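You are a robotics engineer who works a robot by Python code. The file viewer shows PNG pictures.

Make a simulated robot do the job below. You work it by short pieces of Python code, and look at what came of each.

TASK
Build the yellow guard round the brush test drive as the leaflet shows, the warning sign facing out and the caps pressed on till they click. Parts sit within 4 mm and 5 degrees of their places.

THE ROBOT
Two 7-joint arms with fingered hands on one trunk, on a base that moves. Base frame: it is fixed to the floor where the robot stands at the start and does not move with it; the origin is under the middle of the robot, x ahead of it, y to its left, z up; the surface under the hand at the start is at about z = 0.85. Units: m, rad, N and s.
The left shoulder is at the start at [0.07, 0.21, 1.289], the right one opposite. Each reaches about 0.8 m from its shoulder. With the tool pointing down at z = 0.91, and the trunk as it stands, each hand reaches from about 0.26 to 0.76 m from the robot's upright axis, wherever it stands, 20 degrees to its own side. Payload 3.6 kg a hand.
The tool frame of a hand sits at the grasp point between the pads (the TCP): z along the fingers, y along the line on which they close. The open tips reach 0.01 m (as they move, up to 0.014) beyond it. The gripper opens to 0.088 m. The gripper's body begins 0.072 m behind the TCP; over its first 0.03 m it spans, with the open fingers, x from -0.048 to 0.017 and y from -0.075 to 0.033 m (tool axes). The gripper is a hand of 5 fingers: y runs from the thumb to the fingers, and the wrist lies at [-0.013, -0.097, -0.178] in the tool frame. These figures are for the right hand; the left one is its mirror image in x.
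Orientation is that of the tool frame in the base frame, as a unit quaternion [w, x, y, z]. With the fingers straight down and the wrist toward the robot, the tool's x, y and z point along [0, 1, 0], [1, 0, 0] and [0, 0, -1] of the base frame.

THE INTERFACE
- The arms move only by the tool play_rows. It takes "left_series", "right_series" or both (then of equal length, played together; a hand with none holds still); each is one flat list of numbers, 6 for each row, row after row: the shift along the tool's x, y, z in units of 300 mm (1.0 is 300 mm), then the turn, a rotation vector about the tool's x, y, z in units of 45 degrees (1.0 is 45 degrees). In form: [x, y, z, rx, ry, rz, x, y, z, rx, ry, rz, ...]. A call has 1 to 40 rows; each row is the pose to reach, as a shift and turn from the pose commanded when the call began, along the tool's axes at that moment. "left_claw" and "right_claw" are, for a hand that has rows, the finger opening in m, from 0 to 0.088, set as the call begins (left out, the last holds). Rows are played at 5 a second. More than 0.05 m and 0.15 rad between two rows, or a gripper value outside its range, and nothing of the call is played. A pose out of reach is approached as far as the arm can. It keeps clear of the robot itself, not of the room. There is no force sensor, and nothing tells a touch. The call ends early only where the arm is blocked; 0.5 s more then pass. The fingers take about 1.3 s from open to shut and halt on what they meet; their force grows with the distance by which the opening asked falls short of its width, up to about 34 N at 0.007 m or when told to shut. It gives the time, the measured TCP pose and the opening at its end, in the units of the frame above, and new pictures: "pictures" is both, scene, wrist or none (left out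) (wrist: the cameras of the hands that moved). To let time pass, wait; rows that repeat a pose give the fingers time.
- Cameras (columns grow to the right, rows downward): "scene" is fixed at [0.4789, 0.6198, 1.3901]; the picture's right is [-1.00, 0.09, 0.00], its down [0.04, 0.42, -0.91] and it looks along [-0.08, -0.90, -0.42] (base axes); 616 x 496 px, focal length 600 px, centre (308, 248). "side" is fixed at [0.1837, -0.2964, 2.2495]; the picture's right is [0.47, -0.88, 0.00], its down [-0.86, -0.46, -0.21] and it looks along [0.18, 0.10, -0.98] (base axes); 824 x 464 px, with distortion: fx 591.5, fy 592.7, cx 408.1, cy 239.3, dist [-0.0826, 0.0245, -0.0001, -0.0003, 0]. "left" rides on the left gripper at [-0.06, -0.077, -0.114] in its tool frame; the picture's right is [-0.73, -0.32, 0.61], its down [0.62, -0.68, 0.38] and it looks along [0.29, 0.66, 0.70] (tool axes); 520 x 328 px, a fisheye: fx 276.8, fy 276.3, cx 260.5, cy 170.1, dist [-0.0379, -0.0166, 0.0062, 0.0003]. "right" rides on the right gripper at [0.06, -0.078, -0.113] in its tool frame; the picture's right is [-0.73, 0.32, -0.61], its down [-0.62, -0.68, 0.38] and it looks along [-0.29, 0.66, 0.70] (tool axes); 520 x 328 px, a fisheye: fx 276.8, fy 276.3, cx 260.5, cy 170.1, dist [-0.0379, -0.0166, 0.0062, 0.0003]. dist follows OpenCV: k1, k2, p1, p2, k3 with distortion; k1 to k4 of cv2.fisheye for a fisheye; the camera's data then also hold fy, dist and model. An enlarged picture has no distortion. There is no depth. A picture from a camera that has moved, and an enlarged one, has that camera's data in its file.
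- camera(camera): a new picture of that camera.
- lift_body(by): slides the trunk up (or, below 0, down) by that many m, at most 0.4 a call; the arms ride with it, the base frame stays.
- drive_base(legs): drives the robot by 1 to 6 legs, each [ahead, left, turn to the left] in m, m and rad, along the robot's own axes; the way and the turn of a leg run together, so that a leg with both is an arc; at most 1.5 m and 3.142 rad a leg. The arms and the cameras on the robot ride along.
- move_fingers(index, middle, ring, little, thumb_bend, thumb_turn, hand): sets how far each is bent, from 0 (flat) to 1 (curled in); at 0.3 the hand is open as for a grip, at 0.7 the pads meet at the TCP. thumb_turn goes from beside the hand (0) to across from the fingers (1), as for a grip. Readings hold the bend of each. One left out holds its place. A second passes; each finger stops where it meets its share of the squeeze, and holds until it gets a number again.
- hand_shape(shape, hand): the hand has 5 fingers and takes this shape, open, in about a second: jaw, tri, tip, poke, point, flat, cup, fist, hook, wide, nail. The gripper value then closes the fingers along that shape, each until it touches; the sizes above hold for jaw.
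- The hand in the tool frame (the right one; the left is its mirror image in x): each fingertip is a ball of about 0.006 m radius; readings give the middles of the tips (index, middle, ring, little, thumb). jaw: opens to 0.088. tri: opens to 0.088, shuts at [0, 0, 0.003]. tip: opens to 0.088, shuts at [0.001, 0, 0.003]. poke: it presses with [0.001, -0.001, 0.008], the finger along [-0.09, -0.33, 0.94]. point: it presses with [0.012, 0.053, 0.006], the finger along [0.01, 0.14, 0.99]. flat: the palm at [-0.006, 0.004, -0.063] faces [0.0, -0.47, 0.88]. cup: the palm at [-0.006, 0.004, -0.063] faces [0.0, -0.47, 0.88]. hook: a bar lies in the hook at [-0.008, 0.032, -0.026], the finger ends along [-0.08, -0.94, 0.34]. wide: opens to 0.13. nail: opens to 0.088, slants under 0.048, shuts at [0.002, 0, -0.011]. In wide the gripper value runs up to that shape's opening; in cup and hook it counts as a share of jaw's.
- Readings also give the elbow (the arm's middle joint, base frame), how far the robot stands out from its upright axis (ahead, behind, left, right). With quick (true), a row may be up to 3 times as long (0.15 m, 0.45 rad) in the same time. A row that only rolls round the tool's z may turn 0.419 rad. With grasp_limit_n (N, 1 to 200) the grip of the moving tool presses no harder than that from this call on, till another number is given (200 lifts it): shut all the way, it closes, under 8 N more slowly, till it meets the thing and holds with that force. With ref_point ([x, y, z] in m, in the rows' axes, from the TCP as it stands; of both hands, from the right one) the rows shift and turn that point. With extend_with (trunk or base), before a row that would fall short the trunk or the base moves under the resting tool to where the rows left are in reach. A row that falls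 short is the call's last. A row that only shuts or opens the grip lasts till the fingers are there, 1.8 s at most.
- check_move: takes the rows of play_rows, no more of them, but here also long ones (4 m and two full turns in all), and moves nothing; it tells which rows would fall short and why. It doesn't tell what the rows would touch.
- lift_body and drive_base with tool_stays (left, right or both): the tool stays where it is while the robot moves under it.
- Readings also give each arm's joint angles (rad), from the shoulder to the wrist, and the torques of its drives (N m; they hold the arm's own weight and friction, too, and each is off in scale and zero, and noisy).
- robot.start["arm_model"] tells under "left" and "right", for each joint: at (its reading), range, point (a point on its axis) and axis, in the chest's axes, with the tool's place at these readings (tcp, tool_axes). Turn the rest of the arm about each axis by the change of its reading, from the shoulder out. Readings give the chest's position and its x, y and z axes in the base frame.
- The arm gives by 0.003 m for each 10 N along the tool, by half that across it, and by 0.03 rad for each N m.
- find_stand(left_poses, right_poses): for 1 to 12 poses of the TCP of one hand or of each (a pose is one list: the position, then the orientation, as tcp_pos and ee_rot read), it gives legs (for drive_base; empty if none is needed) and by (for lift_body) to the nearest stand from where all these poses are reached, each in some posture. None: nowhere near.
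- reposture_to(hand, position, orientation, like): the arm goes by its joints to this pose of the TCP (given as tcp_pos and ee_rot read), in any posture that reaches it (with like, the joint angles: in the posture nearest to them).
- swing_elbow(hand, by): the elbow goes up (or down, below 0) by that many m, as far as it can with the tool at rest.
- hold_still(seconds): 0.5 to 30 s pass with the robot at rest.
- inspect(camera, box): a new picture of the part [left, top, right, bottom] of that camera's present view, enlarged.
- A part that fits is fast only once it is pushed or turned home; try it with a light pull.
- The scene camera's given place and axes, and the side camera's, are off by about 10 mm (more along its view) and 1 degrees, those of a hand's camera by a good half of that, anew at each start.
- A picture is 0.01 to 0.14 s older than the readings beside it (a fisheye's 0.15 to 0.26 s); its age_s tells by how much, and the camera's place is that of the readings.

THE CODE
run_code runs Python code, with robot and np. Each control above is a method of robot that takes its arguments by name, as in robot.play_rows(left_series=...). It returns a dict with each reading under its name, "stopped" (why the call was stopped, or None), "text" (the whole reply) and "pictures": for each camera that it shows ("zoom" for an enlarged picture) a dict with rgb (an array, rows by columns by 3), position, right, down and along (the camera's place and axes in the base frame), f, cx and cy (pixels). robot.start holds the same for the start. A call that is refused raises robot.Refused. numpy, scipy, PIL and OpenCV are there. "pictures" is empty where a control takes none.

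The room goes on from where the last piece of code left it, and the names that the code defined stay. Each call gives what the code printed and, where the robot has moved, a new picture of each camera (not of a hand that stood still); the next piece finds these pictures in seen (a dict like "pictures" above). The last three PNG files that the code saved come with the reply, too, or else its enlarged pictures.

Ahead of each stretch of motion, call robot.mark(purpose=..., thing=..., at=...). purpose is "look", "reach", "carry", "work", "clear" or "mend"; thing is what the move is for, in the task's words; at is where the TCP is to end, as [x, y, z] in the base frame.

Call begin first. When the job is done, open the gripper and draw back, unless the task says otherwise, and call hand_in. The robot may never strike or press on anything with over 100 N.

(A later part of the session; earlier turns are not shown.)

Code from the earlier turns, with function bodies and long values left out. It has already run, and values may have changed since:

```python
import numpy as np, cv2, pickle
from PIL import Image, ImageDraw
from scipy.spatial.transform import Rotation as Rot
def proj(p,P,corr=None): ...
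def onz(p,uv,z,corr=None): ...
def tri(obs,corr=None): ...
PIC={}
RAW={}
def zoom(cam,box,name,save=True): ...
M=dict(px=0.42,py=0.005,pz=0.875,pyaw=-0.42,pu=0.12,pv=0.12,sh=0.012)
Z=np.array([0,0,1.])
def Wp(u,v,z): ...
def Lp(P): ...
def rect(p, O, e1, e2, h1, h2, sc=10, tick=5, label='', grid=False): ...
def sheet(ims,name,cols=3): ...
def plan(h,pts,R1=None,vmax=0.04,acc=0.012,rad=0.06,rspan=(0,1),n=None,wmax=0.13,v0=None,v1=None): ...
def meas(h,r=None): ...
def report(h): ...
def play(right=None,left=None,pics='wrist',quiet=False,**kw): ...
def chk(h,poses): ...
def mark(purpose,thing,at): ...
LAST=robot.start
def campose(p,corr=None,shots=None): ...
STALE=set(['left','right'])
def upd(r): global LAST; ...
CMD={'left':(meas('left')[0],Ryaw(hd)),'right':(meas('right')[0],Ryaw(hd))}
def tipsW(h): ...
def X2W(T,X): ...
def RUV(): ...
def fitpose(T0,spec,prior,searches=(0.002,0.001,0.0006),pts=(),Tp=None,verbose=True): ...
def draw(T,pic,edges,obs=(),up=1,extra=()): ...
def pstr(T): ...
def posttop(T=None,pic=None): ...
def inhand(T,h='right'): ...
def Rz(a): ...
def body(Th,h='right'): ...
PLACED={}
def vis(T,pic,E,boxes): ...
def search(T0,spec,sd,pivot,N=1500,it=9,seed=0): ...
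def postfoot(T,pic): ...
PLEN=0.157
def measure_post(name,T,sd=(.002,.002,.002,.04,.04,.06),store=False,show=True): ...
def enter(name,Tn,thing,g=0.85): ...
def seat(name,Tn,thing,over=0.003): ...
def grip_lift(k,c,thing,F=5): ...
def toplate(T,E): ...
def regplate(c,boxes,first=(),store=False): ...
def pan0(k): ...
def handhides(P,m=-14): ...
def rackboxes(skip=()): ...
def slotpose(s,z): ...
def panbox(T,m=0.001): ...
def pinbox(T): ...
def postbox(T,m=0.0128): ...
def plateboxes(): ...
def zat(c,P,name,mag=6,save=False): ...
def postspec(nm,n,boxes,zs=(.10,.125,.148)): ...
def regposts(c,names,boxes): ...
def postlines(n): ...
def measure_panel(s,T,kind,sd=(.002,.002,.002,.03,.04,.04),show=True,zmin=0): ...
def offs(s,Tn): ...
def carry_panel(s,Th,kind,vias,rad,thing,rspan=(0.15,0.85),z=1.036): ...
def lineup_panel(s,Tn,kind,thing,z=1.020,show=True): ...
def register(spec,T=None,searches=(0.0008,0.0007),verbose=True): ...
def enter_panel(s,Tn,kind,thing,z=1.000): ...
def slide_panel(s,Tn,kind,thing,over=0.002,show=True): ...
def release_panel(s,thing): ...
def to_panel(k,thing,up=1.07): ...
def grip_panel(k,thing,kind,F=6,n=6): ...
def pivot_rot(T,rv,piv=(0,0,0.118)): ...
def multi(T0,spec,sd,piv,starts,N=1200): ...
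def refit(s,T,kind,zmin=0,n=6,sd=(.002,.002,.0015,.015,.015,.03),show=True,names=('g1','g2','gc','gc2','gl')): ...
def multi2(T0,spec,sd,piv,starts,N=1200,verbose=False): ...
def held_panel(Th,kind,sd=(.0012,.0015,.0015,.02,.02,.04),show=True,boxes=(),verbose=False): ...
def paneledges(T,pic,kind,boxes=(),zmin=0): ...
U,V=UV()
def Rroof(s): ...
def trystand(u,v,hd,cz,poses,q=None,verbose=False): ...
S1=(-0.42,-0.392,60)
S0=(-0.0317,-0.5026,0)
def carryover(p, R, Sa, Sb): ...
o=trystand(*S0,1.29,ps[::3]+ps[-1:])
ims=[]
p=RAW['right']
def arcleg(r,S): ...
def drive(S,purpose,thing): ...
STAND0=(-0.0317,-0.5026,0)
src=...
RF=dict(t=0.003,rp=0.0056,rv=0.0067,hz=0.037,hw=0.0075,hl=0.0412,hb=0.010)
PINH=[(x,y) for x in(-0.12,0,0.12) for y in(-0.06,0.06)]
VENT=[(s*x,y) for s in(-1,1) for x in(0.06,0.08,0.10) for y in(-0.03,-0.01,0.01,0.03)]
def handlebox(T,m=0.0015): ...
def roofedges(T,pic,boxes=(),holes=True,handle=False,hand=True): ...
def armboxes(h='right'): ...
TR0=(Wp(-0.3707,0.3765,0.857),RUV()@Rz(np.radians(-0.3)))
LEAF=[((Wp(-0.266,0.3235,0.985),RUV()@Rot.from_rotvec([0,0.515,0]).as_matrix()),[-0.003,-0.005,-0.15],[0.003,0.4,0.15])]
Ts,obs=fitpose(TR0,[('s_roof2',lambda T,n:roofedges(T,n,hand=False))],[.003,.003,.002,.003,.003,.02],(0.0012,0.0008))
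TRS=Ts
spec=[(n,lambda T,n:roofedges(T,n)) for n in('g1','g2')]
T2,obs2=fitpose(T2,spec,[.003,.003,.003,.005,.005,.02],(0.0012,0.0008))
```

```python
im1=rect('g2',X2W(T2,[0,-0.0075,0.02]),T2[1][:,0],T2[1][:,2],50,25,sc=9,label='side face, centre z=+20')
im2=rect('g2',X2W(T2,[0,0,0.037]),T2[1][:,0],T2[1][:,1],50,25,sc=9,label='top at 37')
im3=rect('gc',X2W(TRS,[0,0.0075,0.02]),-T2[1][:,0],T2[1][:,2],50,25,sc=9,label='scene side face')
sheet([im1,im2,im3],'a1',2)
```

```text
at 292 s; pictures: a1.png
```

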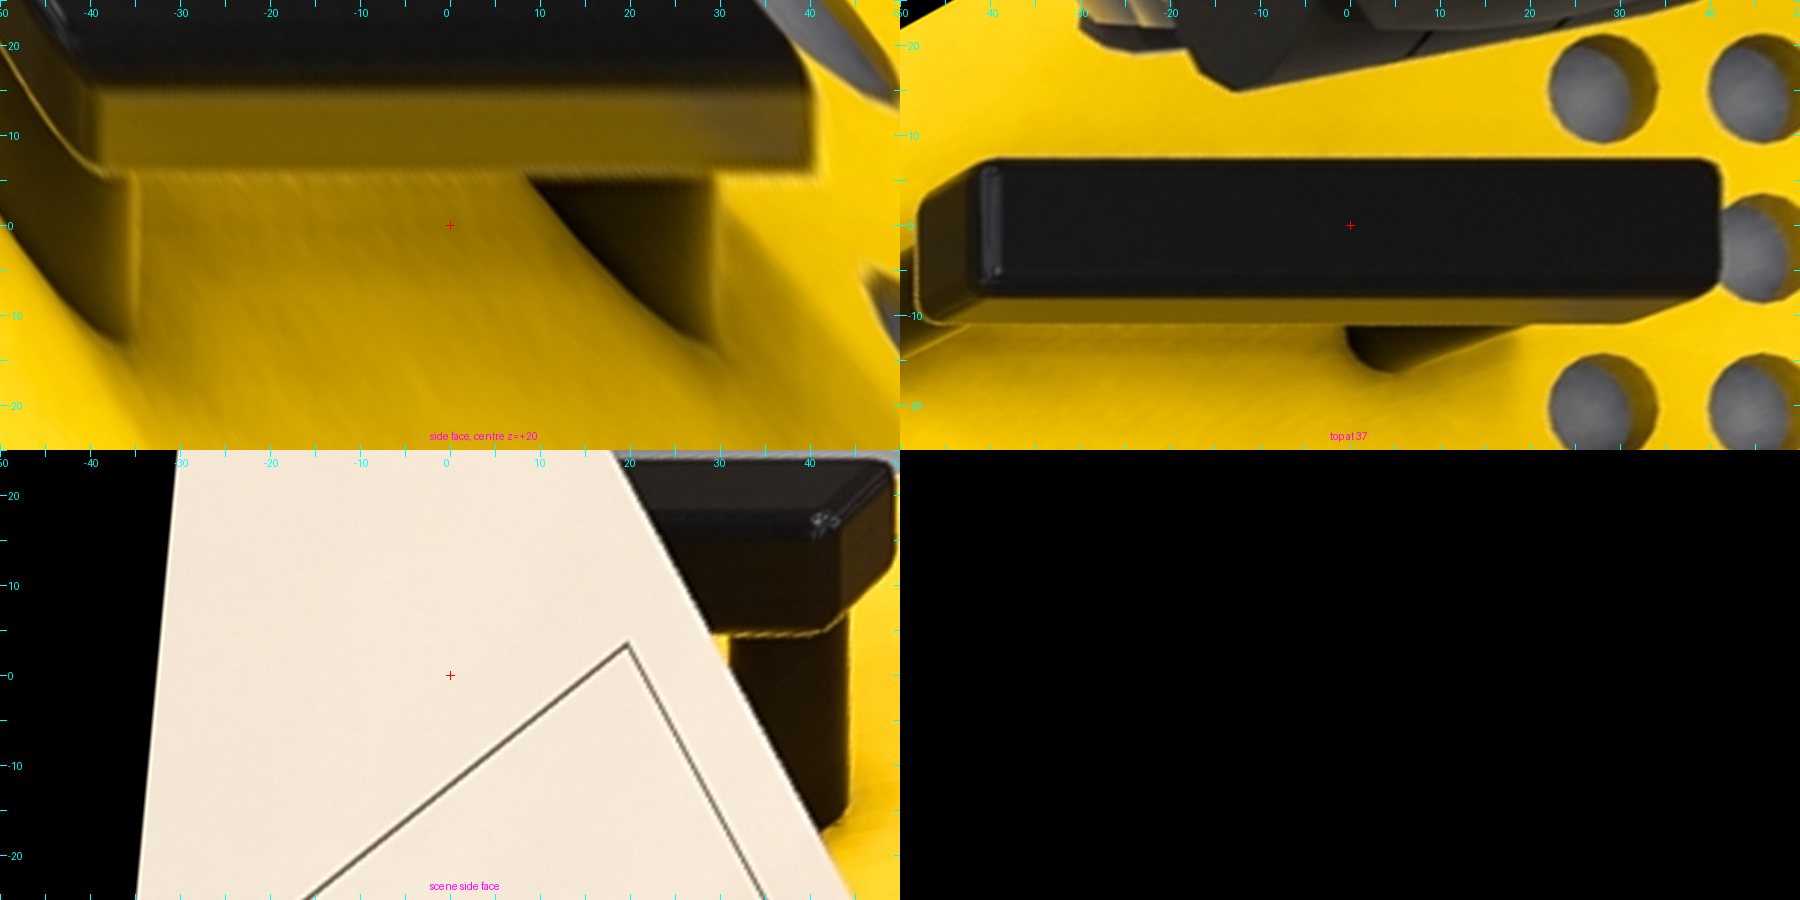

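```python
RF.update(hb=0.013,hw=0.008)
RG=Rz(np.radians(-0.4))@Rroof(10)
G=Wp(-0.3705,0.3762,0.8875)
ps=plan('right',[G+0.055*Z-0.004*V,G],RG,vmax=0.035,rad=[0.05],rspan=(0,0.6),v1=0.005)
t=chk('right',ps); print(len(ps),t)
if t.startswith('every'):
    mark('reach','the roof handle',G)
    r=play(ps+ps[-1:]*2,pics='none',right_claw=0.04)
    print(r['right_joint angles'],r['right_elbow'],r['chest position'])
    zat('right',Wp(-0.37,0.30,0.857),'g1',2.4); zat('right',Wp(-0.371,0.36,0.875),'g2',4); zat('scene',Wp(-0.37,0.33,0.9),'gc',6)
    spec=[(n,lambda T,n:roofedges(T,n)) for n in('g1','g2')]
    T3=search(T2,spec,[.002,.002,.001,.003,.003,.008],[0,0,0]); T3,obs2=fitpose(T3,spec,[.003,.003,.003,.005,.005,.02],(0.0012,0.0008)); print('right only',pstr(T3))
    print('tips in roof frame',np.round((tipsW('right')-T3[0])@T3[1]*1e3,1)[[0,1,4]].ravel())
    sheet([draw(T3,n,f(T3,n),obs2) for n,f in spec]+[Image.fromarray(PIC['gc']['rgb'])],'a1')
```

```text
12 every row is in reach
right fingertips at the last pose, as now bent (base frame): [[0.619, -0.468, 0.883], [0.633, -0.474, 0.886], [0.627, -0.498, 0.938], [0.634, -0.502, 0.944], [0.61, -0.505, 0.886]]
right t 295.6 uvz [-0.3692  0.3769  0.9011] err mm [ 1.3  0.7 13.6] rot err deg [-0.22 -1.15 -0.67] gap 0.0403 stopped None
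[1.079, 1.227, -1.799, 0.689, 2.826, -0.778, -1.763] [0.3108, -0.5247, 1.2188] [-0.1181, -0.217, 1.2857]
  fit n 44 med 0.36 out 3 sd mm [0.04 0.16 0.32] deg [0.24 0.17 0.09]
right only uvz [-380.53  381.4   854.44] lean(u,v) deg 0.30 -0.01 yaw -0.15
tips in roof frame [-10.3  37.5  42.3   4.6  36.7  43.9  -2.5 -14.6  44.1]
at 296 s; pictures: scene, right, left, side, a1.png
```

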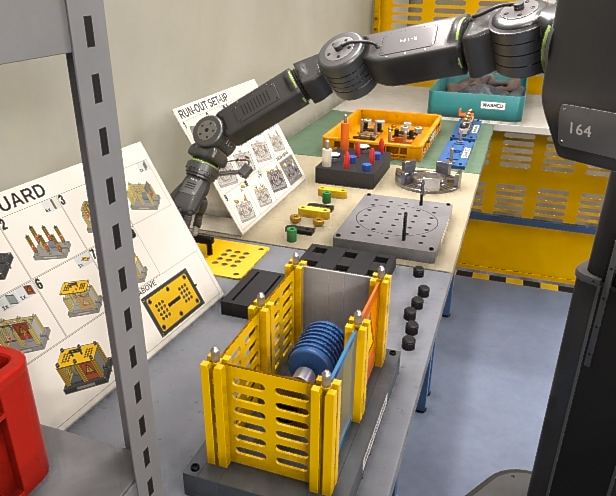

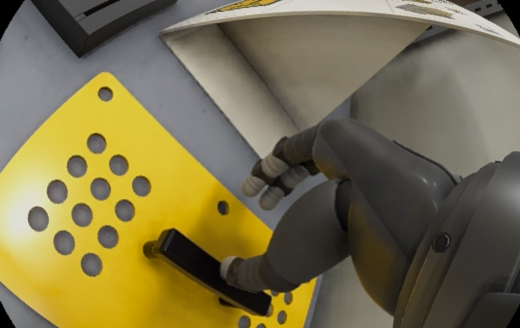

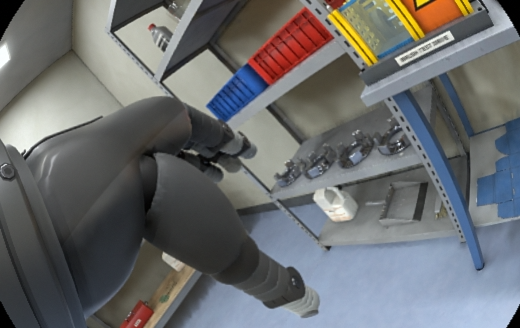

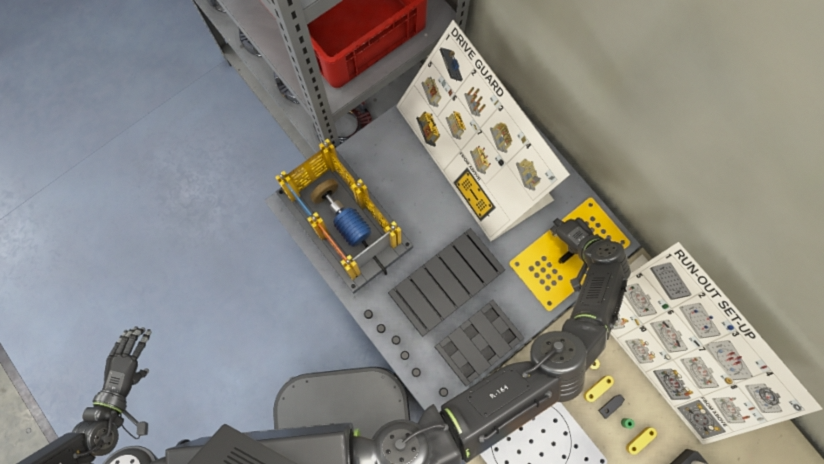

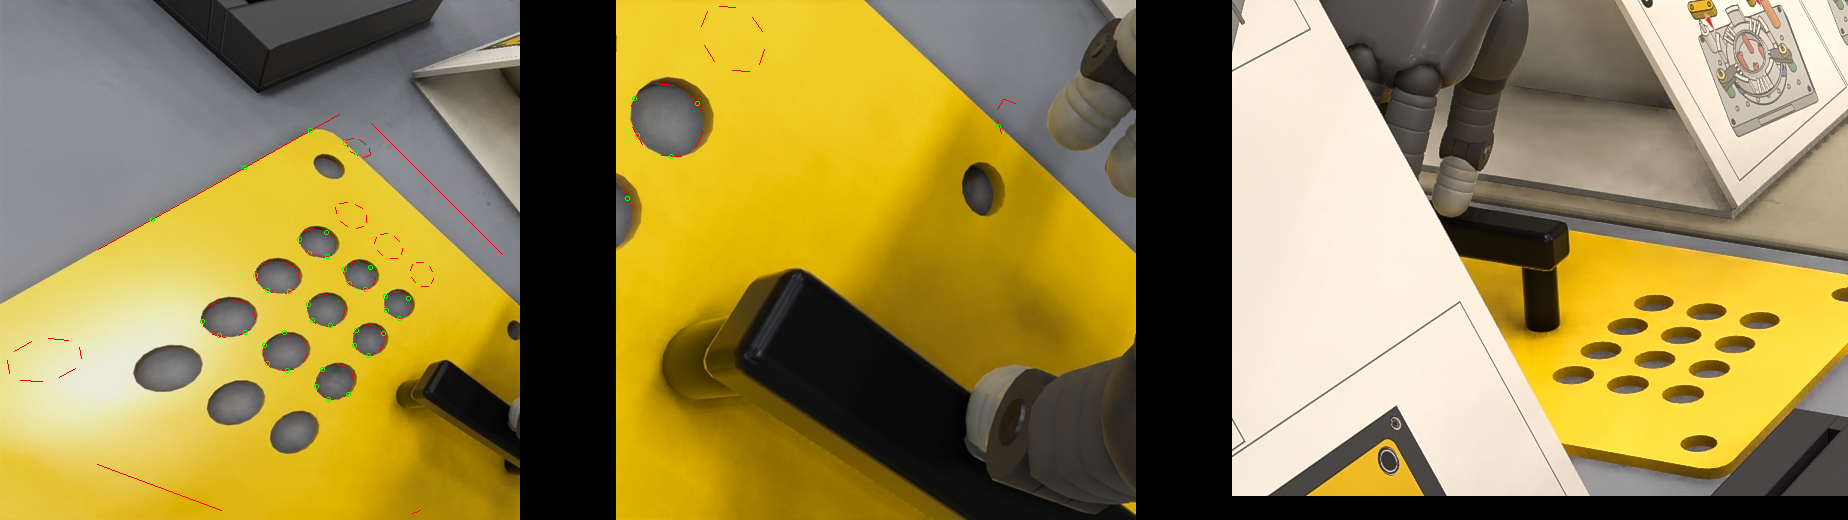

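```python
print(LAST['text'])
for p_,R_ in ps: print(np.round(Lp(p_)*1e3,1))
pm,Rm=meas('right'); up=CMD['right'][0].copy(); up[2]=pm[2]+0.012
mark('mend','the roof handle',up)
ps=plan('right',[up],RG,n=4)
r=play(ps+ps[-1:]*2,pics='none'); print(r['right_joint angles'],r['right_joint torques'])
zat('side',Wp(-0.40,0.374,0.86),'s_roof4',3.2,True); zat('scene',Wp(-0.42,0.36,0.97),'gc',3.5,True)
```

```text
clock: 295.6
left_tcp_pos: [-0.0554, 0.2224, 0.96]
left_ee_rot: [0.166, 0.573, 0.773, 0.217]
left_finger_gap: 0.0878
left_shape: jaw
left_bend: [0.3, 0.3, 0.3, 0.3, 0.3, 0.97]
left_fingertips: [[-0.005, 0.0492, 0.0013], [0.0093, 0.0501, 0.0036], [0.0236, 0.05, 0.0005], [0.0362, 0.0484, -0.0154], [0.0005, -0.0498, 0.0008]]
left_joint angles: [1.037, 1.836, -2.222, 2.306, -1.552, -0.672, 2.55]
left_joint torques: [0.98, 5.09, 2.65, 4.55, -0.12, -0.65, 0.18]
left_elbow: [-0.3885, 0.2099, 1.3]
right_tcp_pos: [0.6173, -0.4859, 0.9011]
right_ee_rot: [0.085, 0.214, 0.973, -0.029]
right_finger_gap: 0.0403
right_shape: tri
right_bend: [0.52, 0.52, 0.95, 0.96, 0.5, 1.0]
right_fingertips: [[0.0068, 0.0264, 0.0029], [-0.0082, 0.0258, 0.004], [-0.0213, -0.0064, -0.0473], [-0.0301, -0.0067, -0.0523], [-0.0019, -0.0256, 0.0034]]
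right_joint angles: [1.079, 1.227, -1.799, 0.689, 2.826, -0.778, -1.763]
right_joint torques: [-2.6, 1.39, -4.18, -0.15, -1.06, 0.37, -0.14]
right_elbow: [0.3108, -0.5247, 1.2188]
right joints allow a turn about the tool's z of: [0.698, -0.175]
trunk travel left (down, up): [-0.824, 0.116]
robot x, y, heading: [-0.1104, -0.2201, 0.595]
stands out: [0.508, 0.267, 0.589, 0.712]
chest position: [-0.1181, -0.217, 1.2857]
chest axes: [[0.8283, 0.5603, 0.0021], [-0.5602, 0.8283, -0.0051], [-0.0046, 0.003, 1.0]]
[-398.3  238.6 1065.1]
[-395.6  251.7 1053. ]
[-391.2  272.9 1033.6]
[-386.1  297.4 1011.2]
[-381.   321.8  988.7]
[-376.4  344.   967.7]
[-373.3  359.5  946.8]
[-371.5  368.6  927.3]
[-370.8  373.3  910.9]
[-370.5  375.3  898.6]
[-370.5  376.   890.8]
[-370.5  376.2  887.5]
right t 297.3 uvz [-0.3696  0.3783  0.9124] err mm [ 0.9  2.1 -0.7] rot err deg [ 0.26 -0.01 -0.09] gap 0.0406 stopped None
[1.033, 1.292, -1.658, 0.785, 2.704, -0.771, -1.702] [6.45, 6.58, 5.99, -2.31, 0.49, 0.16, 0.0]
at 297 s; pictures: scene, right, left, side, s_roof4.png, gc.png
```

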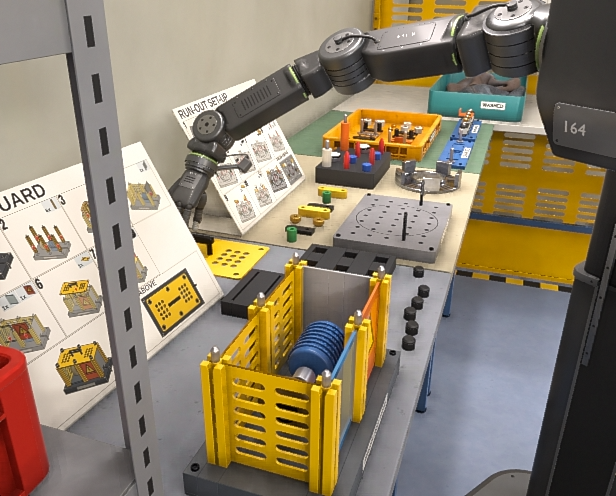

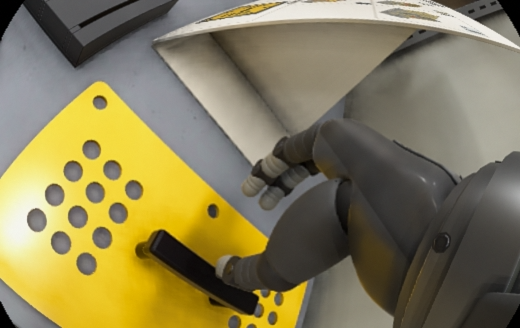

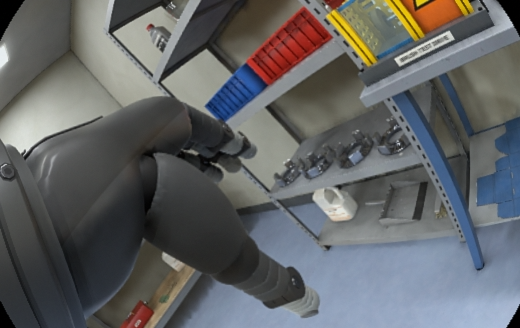

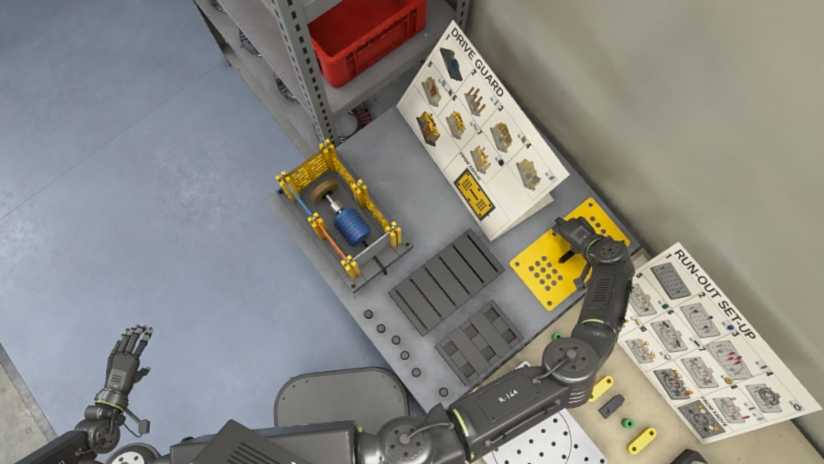

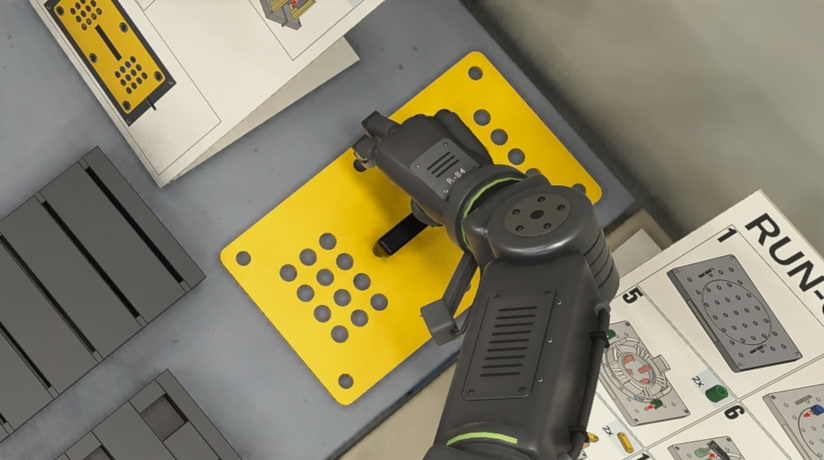

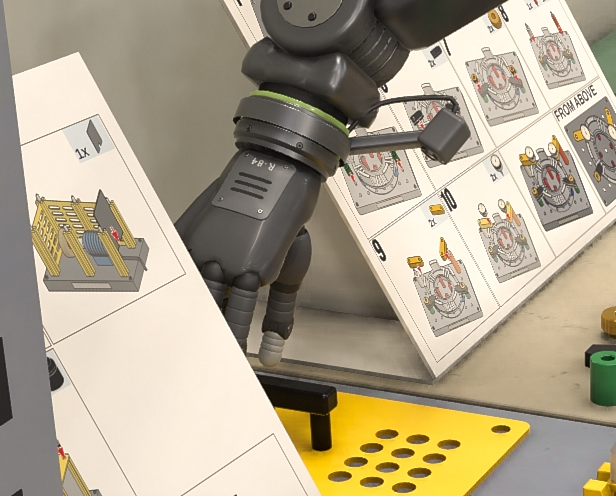

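```python
TR1=(Wp(-0.4005,0.3812,0.855),RUV()@Rz(np.radians(-0.2)))
Ts,obs=fitpose(TR1,[('s_roof4',lambda T,n:roofedges(T,n))],[.003,.003,.001,.003,.003,.02],(0.0015,0.0008)); print('side only',pstr(Ts))
zat('right',Wp(-0.40,0.30,0.857),'g1',2.2); zat('right',Wp(-0.38,0.36,0.86),'g2',3)
spec=[(n,lambda T,n:roofedges(T,n)) for n in('g1','g2')]
T3=search(Ts,spec,[.001,.001,.001,.003,.003,.005],[0,0,0]); T3,obs2=fitpose(T3,spec,[.003,.003,.003,.005,.005,.02],(0.0012,0.0008)); print('right only',pstr(T3))
print('tips in roof frame',np.round((tipsW('right')-T3[0])@T3[1]*1e3,1)[[0,1,4]].ravel())
sheet([draw(T3,n,f(T3,n),obs2) for n,f in spec]+[draw(Ts,'s_roof4',roofedges(Ts,'s_roof4'),obs)],'a1')
# leaflet edge from side + scene
X,_=tri([(PIC['s_roof4'],(762,190)),(RAW['scene'],(172,109))]); print('leaflet top corner',Lp(X),_)
print('leaflet foot',Lp(onz(PIC['gc'],(436,380),0.853)))
for s in(10,16,20):
    Rg=Rroof(s); Gn=Wp(-0.40,0.381,0.8875); Tt=(Gn,Rg)
    def dist(P):
        q=Lp(P); return np.round([(q[1]-0.326)*-0.865+(q[2]-0.86)*0.502,q[0]+0.513],3)
    print(s,'wrist',dist(X2W(Tt,[-0.013,-0.097,-0.178])),'flange',dist(X2W(Tt,[-0.013,-0.065,-0.12])),chk('right',[(Gn+0.025*Z,Rg),(Gn,Rg)])[:60])
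    o3=trystand(*S0,1.29,[(Wp(-0.3,0.0,1.09),Rz(0.25-np.pi/2)@Rg),(Wp(0,0,1.08),Rz(-np.pi/2)@Rg),(Wp(0,0,1.048),Rz(-np.pi/2)@Rg)],q=o[-1][2]); print('   place',[x[:2] for x in o3])
```

```text
fit n 90 med 0.82 out 0 sd mm [0.29 0.11 0.92] deg [0.16 0.15 0.06]
side only uvz [-400.9   381.72  855.47] lean(u,v) deg 0.02 -0.11 yaw -0.17
  fit n 174 med 0.64 out 14 sd mm [0.04 0.04 0.08] deg [0.11 0.07 0.03]
right only uvz [-399.75  381.28  855.33] lean(u,v) deg -0.06 -0.23 yaw -0.17
tips in roof frame [-8.9 56.7 53.   6.1 56.  54.4 -2.8  2.9 54.7]
leaflet top corner [-0.5142  0.4786  1.1173] [0.00027067682885250987, 0.0002706768288525493]
leaflet foot [-0.5178  0.3298  0.853 ]
10 wrist [0.071 0.016] flange [0.034 0.048] every row is in reach
right fingertips at the last pose, as 
   place [(np.float64(0.0), np.float64(0.28)), (np.float64(0.0), np.float64(0.18)), (np.float64(0.0), np.float64(0.17))]
16 wrist [0.086 0.016] flange [0.044 0.048] every row is in reach
right fingertips at the last pose, as 
   place [(np.float64(0.0), np.float64(0.21)), (np.float64(0.0), np.float64(0.15)), (np.float64(0.0), np.float64(0.14))]
20 wrist [0.095 0.016] flange [0.05  0.048] every row is in reach
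right fingertips at the last pose, as 
   place [(np.float64(0.0), np.float64(0.17)), (np.float64(0.0), np.float64(0.13)), (np.float64(0.0), np.float64(0.12))]
at 297 s; pictures: scene, side
```

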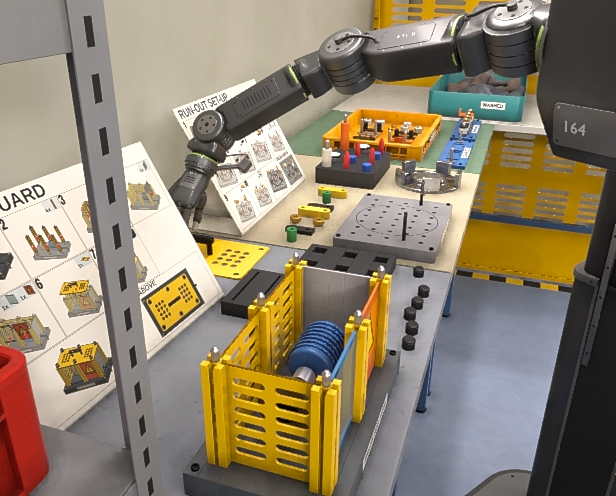

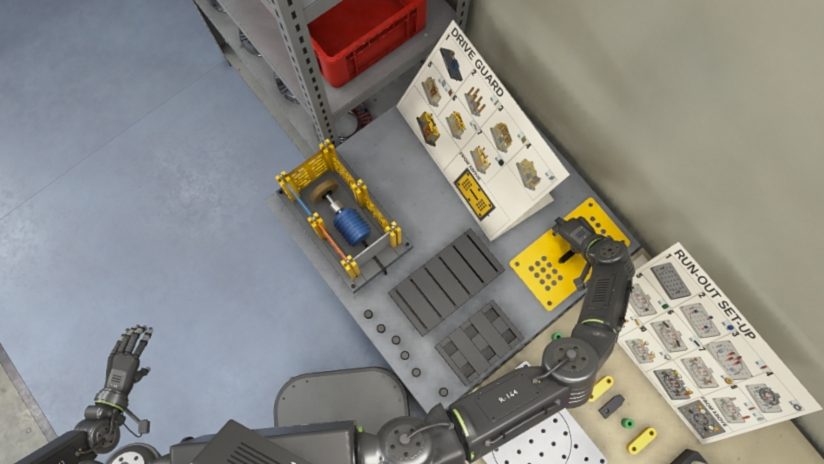

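```python
RG=Rz(np.radians(-0.2))@Rroof(16)
G=Wp(-0.4000,0.3792,0.8878)
H=G+0.020*Z
ps=plan('right',[H],RG,vmax=0.012,acc=0.004)
t=chk('right',ps+[(G,RG)]); print(len(ps),t[:40])
if t.startswith('every'):
    mark('mend','the roof handle',H)
    r=play(ps+ps[-1:]*2,pics='none'); print(r['right_joint angles'],r['right_joint torques'])
def roof_hand(T0,names=(('g1',[-0.08,0,0],2.2),('g2',[-0.02,0.02,0],3)),sd=[.002,.002,.001,.005,.005,.01]):
    for n,X,m in names: zat('right',X2W(T0,X),n,m)
    spec=[(n,lambda T,n:roofedges(T,n)) for n,_,_ in names]
    T=search(T0,spec,sd,[0,0,0.03]); T,obs=fitpose(T,spec,[.003,.003,.003,.02,.02,.02],(0.0012,0.0008)); print('roof',pstr(T))
    print('tips in roof frame',np.round((tipsW('right')-T[0])@T[1]*1e3,1)[[0,1,4]].ravel())
    zat('scene',X2W(T0,[-0.03,0,0.06]),'gc',4)
    sheet([draw(T,n,f(T,n),obs) for n,f in spec]+[Image.fromarray(PIC['gc']['rgb'])],'a1'); return T
T3=roof_hand(T3)
```

```text
6 every row is in reach
right fingertips a
right t 298.9 uvz [-0.3986  0.3814  0.9084] err mm [1.4 2.2 0.6] rot err deg [ 0.21 -0.12 -0.34] gap 0.0406 stopped None
[0.778, 1.379, -1.395, 0.897, 2.691, -0.658, -1.803] [5.43, 8.29, 6.17, -2.62, 0.37, 0.09, 0.08]
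  fit n 136 med 0.52 out 11 sd mm [0.03 0.08 0.12] deg [0.11 0.08 0.05]
roof uvz [-400.94  380.71  855.56] lean(u,v) deg 0.00 -0.22 yaw -0.18
tips in roof frame [ -4.7  28.8  48.2  10.1  28.1  51.1   1.2 -25.   50.5]
at 299 s; pictures: scene, right, side, a1.png
```

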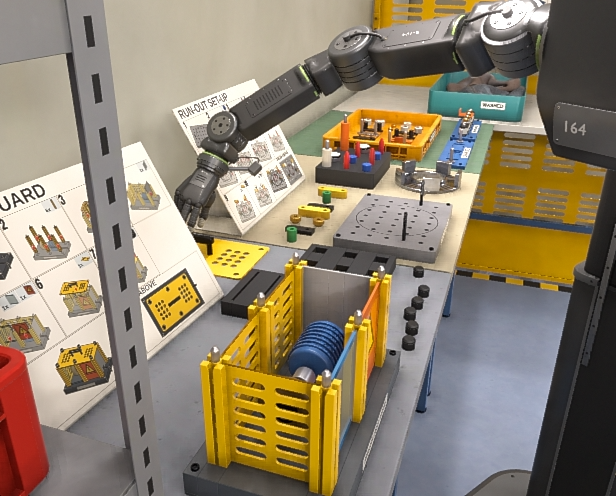

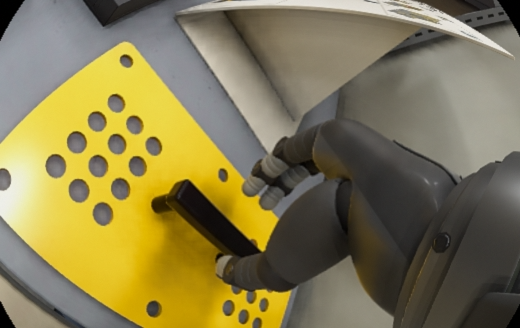

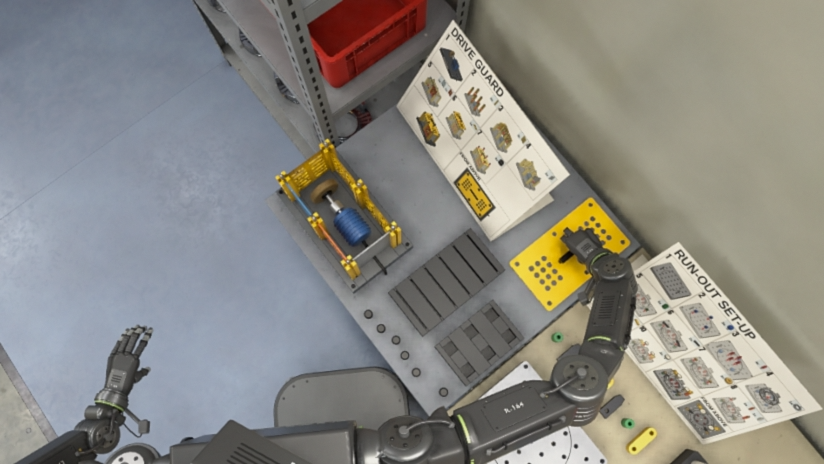

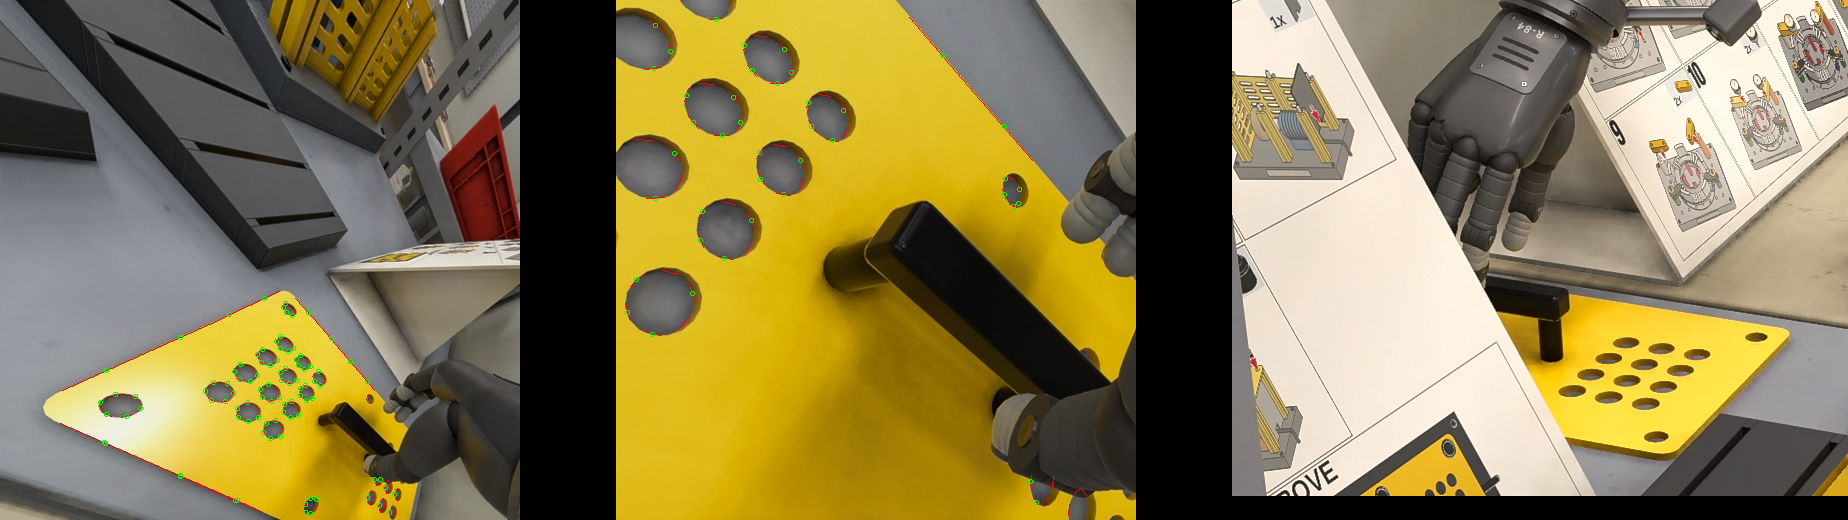

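```python
G=CMD['right'][0]-0.0018*V-0.0012*U-0.0203*Z
ps=plan('right',[G],RG,vmax=0.008,acc=0.003)
mark('reach','the roof handle',G)
r=play(ps+ps[-1:]*2,pics='none'); print(r['right_joint angles'],r['right_joint torques'])
T3=roof_hand(T3)
```

```text
right t 300.4 uvz [-0.4009  0.3802  0.8878] err mm [0.3 2.8 0.3] rot err deg [ 0.21 -0.12 -0.34] gap 0.0406 stopped None
[0.579, 1.318, -1.145, 0.834, 2.616, -0.677, -1.812] [4.82, 9.55, 6.4, -1.5, 0.38, 0.24, 0.01]
  fit n 110 med 0.5 out 9 sd mm [0.03 0.1  0.18] deg [0.13 0.11 0.06]
roof uvz [-400.64  382.2   856.24] lean(u,v) deg -0.06 -0.27 yaw -0.10
tips in roof frame [ -7.5  26.2  26.9   7.3  25.5  29.8  -1.7 -27.6  29.3]
at 300 s; pictures: scene, right, side, a1.png
```

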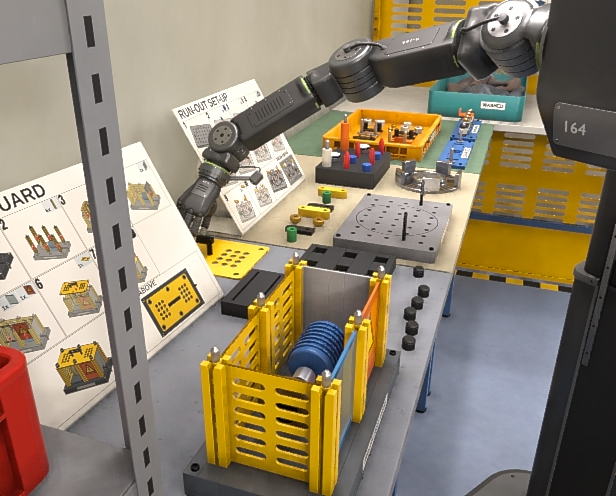

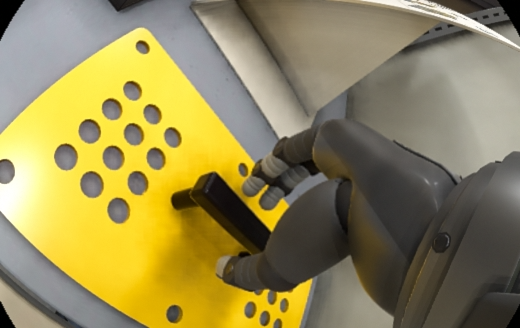

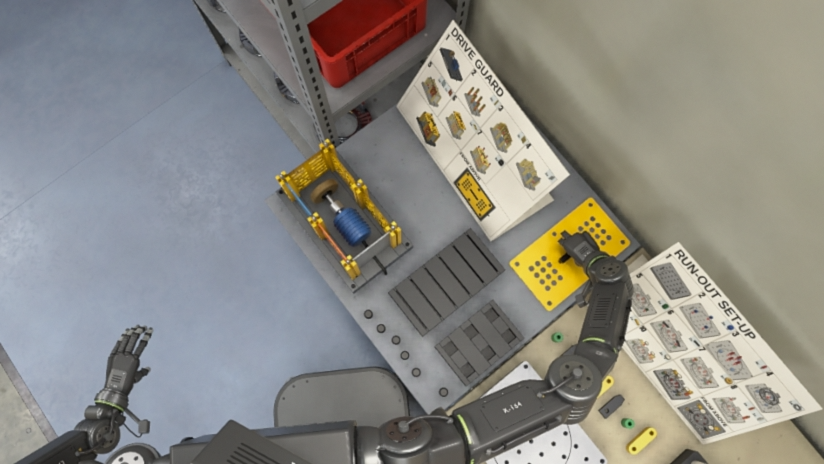

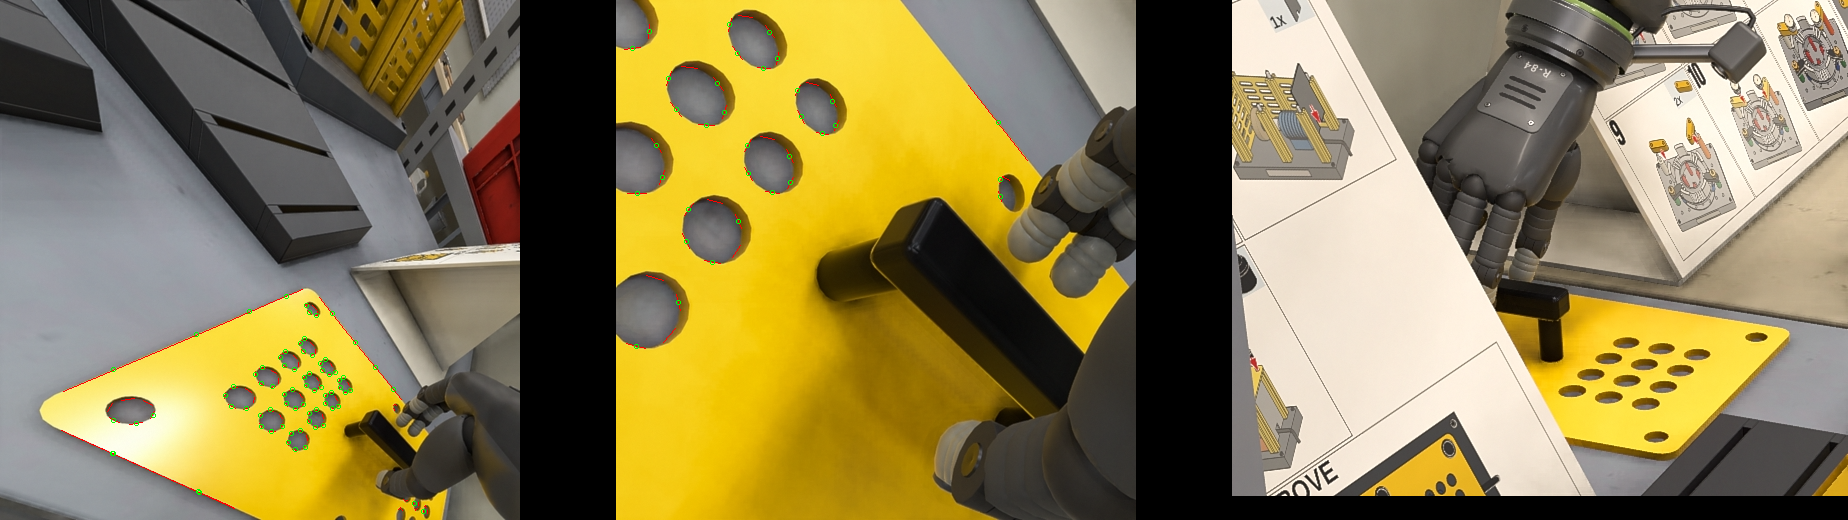

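```python
G=CMD['right'][0]+0.0016*Z+0.0007*V
mark('reach','the roof handle',G)
r=play([(G,RG)]*5,pics='none',right_claw=0.0,grasp_limit_n=16); print(np.array(r['right_fingertips'])[[0,1,4]].ravel())
Th=inhand(T3)
if 0.010<r['right_finger_gap']<0.02:
    p=G+0.04*Z-0.004*V; mark('carry','the roof',p)
    ps=plan('right',[p],RG,vmax=0.012,acc=0.003)
    r=play(ps+ps[-1:]*2,pics='none'); print(np.array(r['right_fingertips'])[[0,1,4]].ravel(),r['right_joint torques'])
    T4=roof_hand(body(Th),sd=[.002,.002,.002,.03,.03,.04])
```

```text
right t 302.8 uvz [-0.4009  0.3796  0.8893] err mm [0.3 1.5 0.2] rot err deg [ 0.33 -0.12 -0.46] gap 0.0099 stopped None
[ 0.0081  0.012   0.0024 -0.0081  0.0122  0.0036 -0.0003 -0.0107  0.003 ]
at 303 s; pictures: scene, right, side
```

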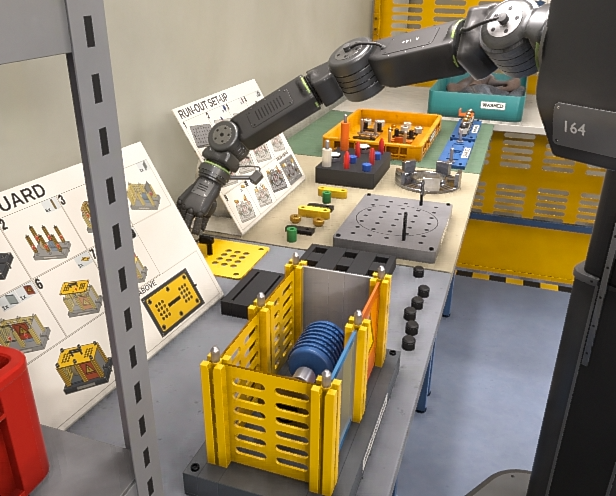

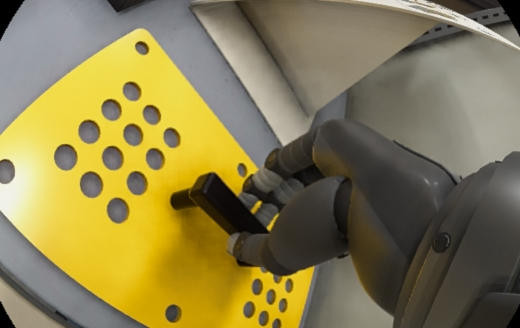

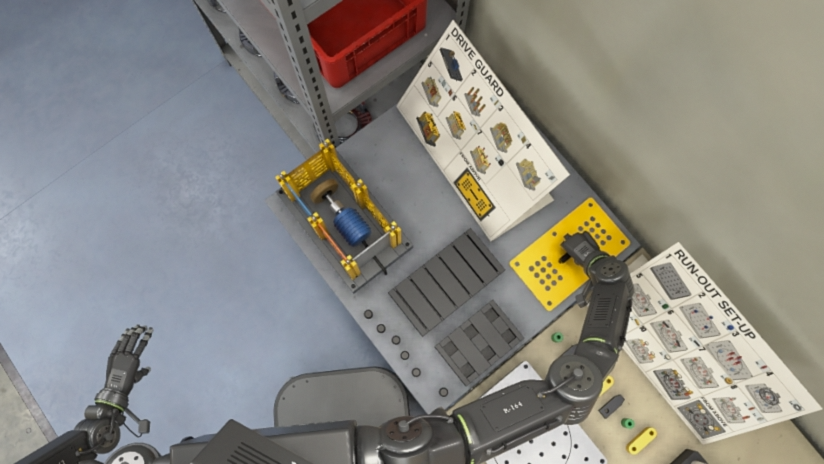

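```python
p=G+0.04*Z-0.004*V; mark('carry','the roof',p)
ps=plan('right',[p],RG,vmax=0.012,acc=0.003)
r=play(ps+ps[-1:]*2,pics='none'); print(np.array(r['right_fingertips'])[[0,1,4]].ravel(),r['right_joint torques'])
T4=roof_hand(body(Th),sd=[.002,.002,.002,.03,.03,.04])
```

```text
right t 304.7 uvz [-0.4004  0.3744  0.9283] err mm [ 0.8  0.3 -0.8] rot err deg [ 0.33 -0.12 -0.46] gap 0.0094 stopped None
[ 0.0081  0.012   0.0024 -0.0081  0.0122  0.0036 -0.0003 -0.0107  0.003 ] [5.62, 11.95, 9.56, -2.32, 0.66, 0.39, 0.0]
  fit n 130 med 0.57 out 1 sd mm [0.03 0.09 0.16] deg [0.12 0.1  0.05]
roof uvz [-399.49  378.13  894.73] lean(u,v) deg -0.02 0.99 yaw -1.08
tips in roof frame [-11.5  10.9  28.8   4.4  11.3  32.3  -3.1 -11.7  30.7]
at 305 s; pictures: scene, right, side, a1.png
```

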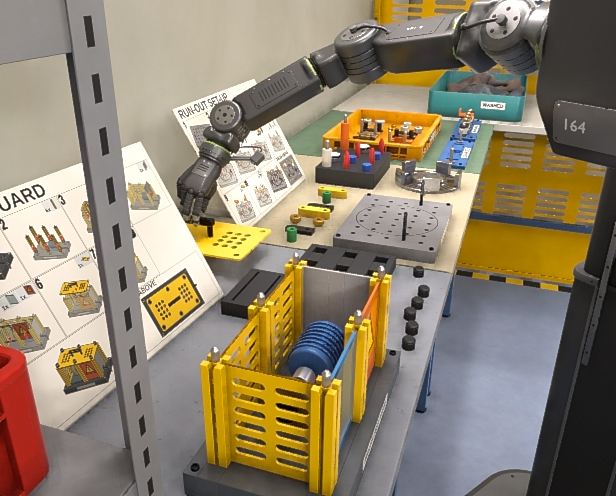

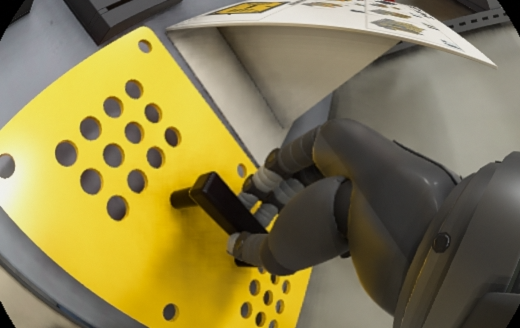

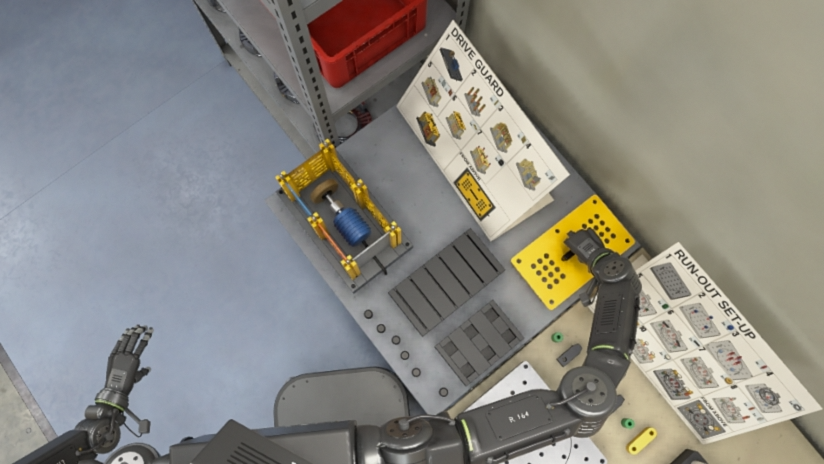

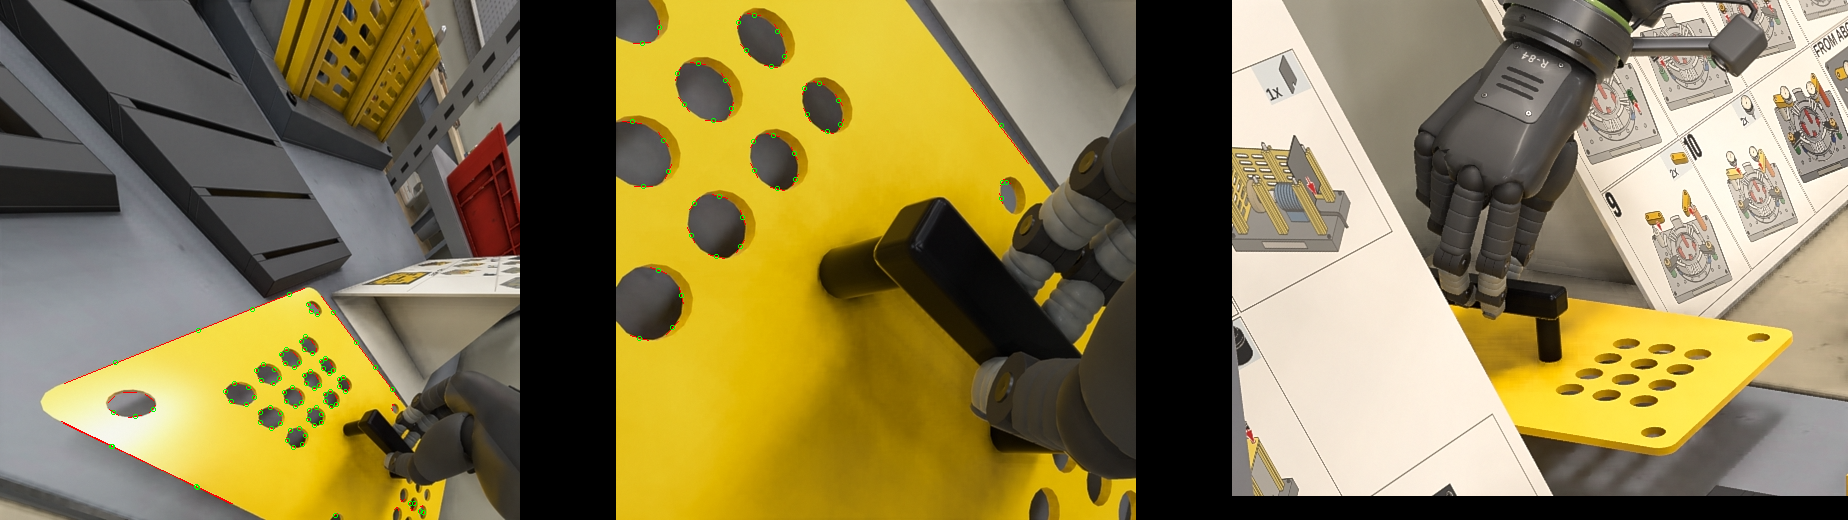

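```python
ThR=inhand(T4)
Q1=Wp(-0.385,0.215,1.088)
ps=plan('right',[Wp(-0.398,0.355,0.975),Q1],RG,vmax=0.03,acc=0.006,rad=[0.05])
t=chk('right',ps); print(len(ps),t[:60])
if t.startswith('every'):
    mark('carry','the roof',Q1)
    r=play(ps,pics='none'); print(np.array(r['right_fingertips'])[[0,1,4]].ravel(),r['right_joint angles'])
    if r['right_finger_gap']>0.007 and not r['stopped']:
        r=drive(STAND0,'carry','the roof'); print(np.array(r['right_fingertips'])[[0,1,4]].ravel())
        T4=roof_hand(body(ThR),sd=[.002,.002,.002,.03,.03,.04])
```

```text
13 every row is in reach
right fingertips at the last pose, as 
right t 307.7 uvz [-0.3854  0.2168  1.088 ] err mm [-0.4  1.8  0. ] rot err deg [ 0.1  -0.09 -0.34] gap 0.0094 stopped None
[ 0.008   0.011   0.0034 -0.0081  0.0122  0.0036 -0.0002 -0.0122  0.0025] [0.475, 2.157, -1.037, 2.044, 2.438, -0.312, -1.169]
leg [ 0.099  0.409 -1.011]
landed [-0.0411 -0.5021  0.    ] 0.6375955800678282 None
left t 310.8 uvz [ 0.2945 -0.2105  0.9605] err mm [-0.7 -2.2  0.1] rot err deg [ 0.02 -0.09  0.04] gap 0.0878 stopped None
right t 310.8 uvz [-0.5363 -0.1404  1.0884] err mm [-1.7  0.6  0. ] rot err deg [ 0.34  0.21 -0.25] gap 0.0094 stopped None
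[ 0.008   0.011   0.0034 -0.0081  0.0122  0.0036 -0.0002 -0.0122  0.0025]
  fit n 127 med 0.43 out 2 sd mm [0.03 0.08 0.14] deg [0.09 0.08 0.05]
roof uvz [-537.24 -140.   1053.46] lean(u,v) deg -1.69 1.21 yaw -57.37
tips in roof frame [ -8.8  11.1  29.2   6.6  12.2  33.9  -1.4 -12.1  32.6]
at 311 s; pictures: scene, right, left, side, a1.png
```

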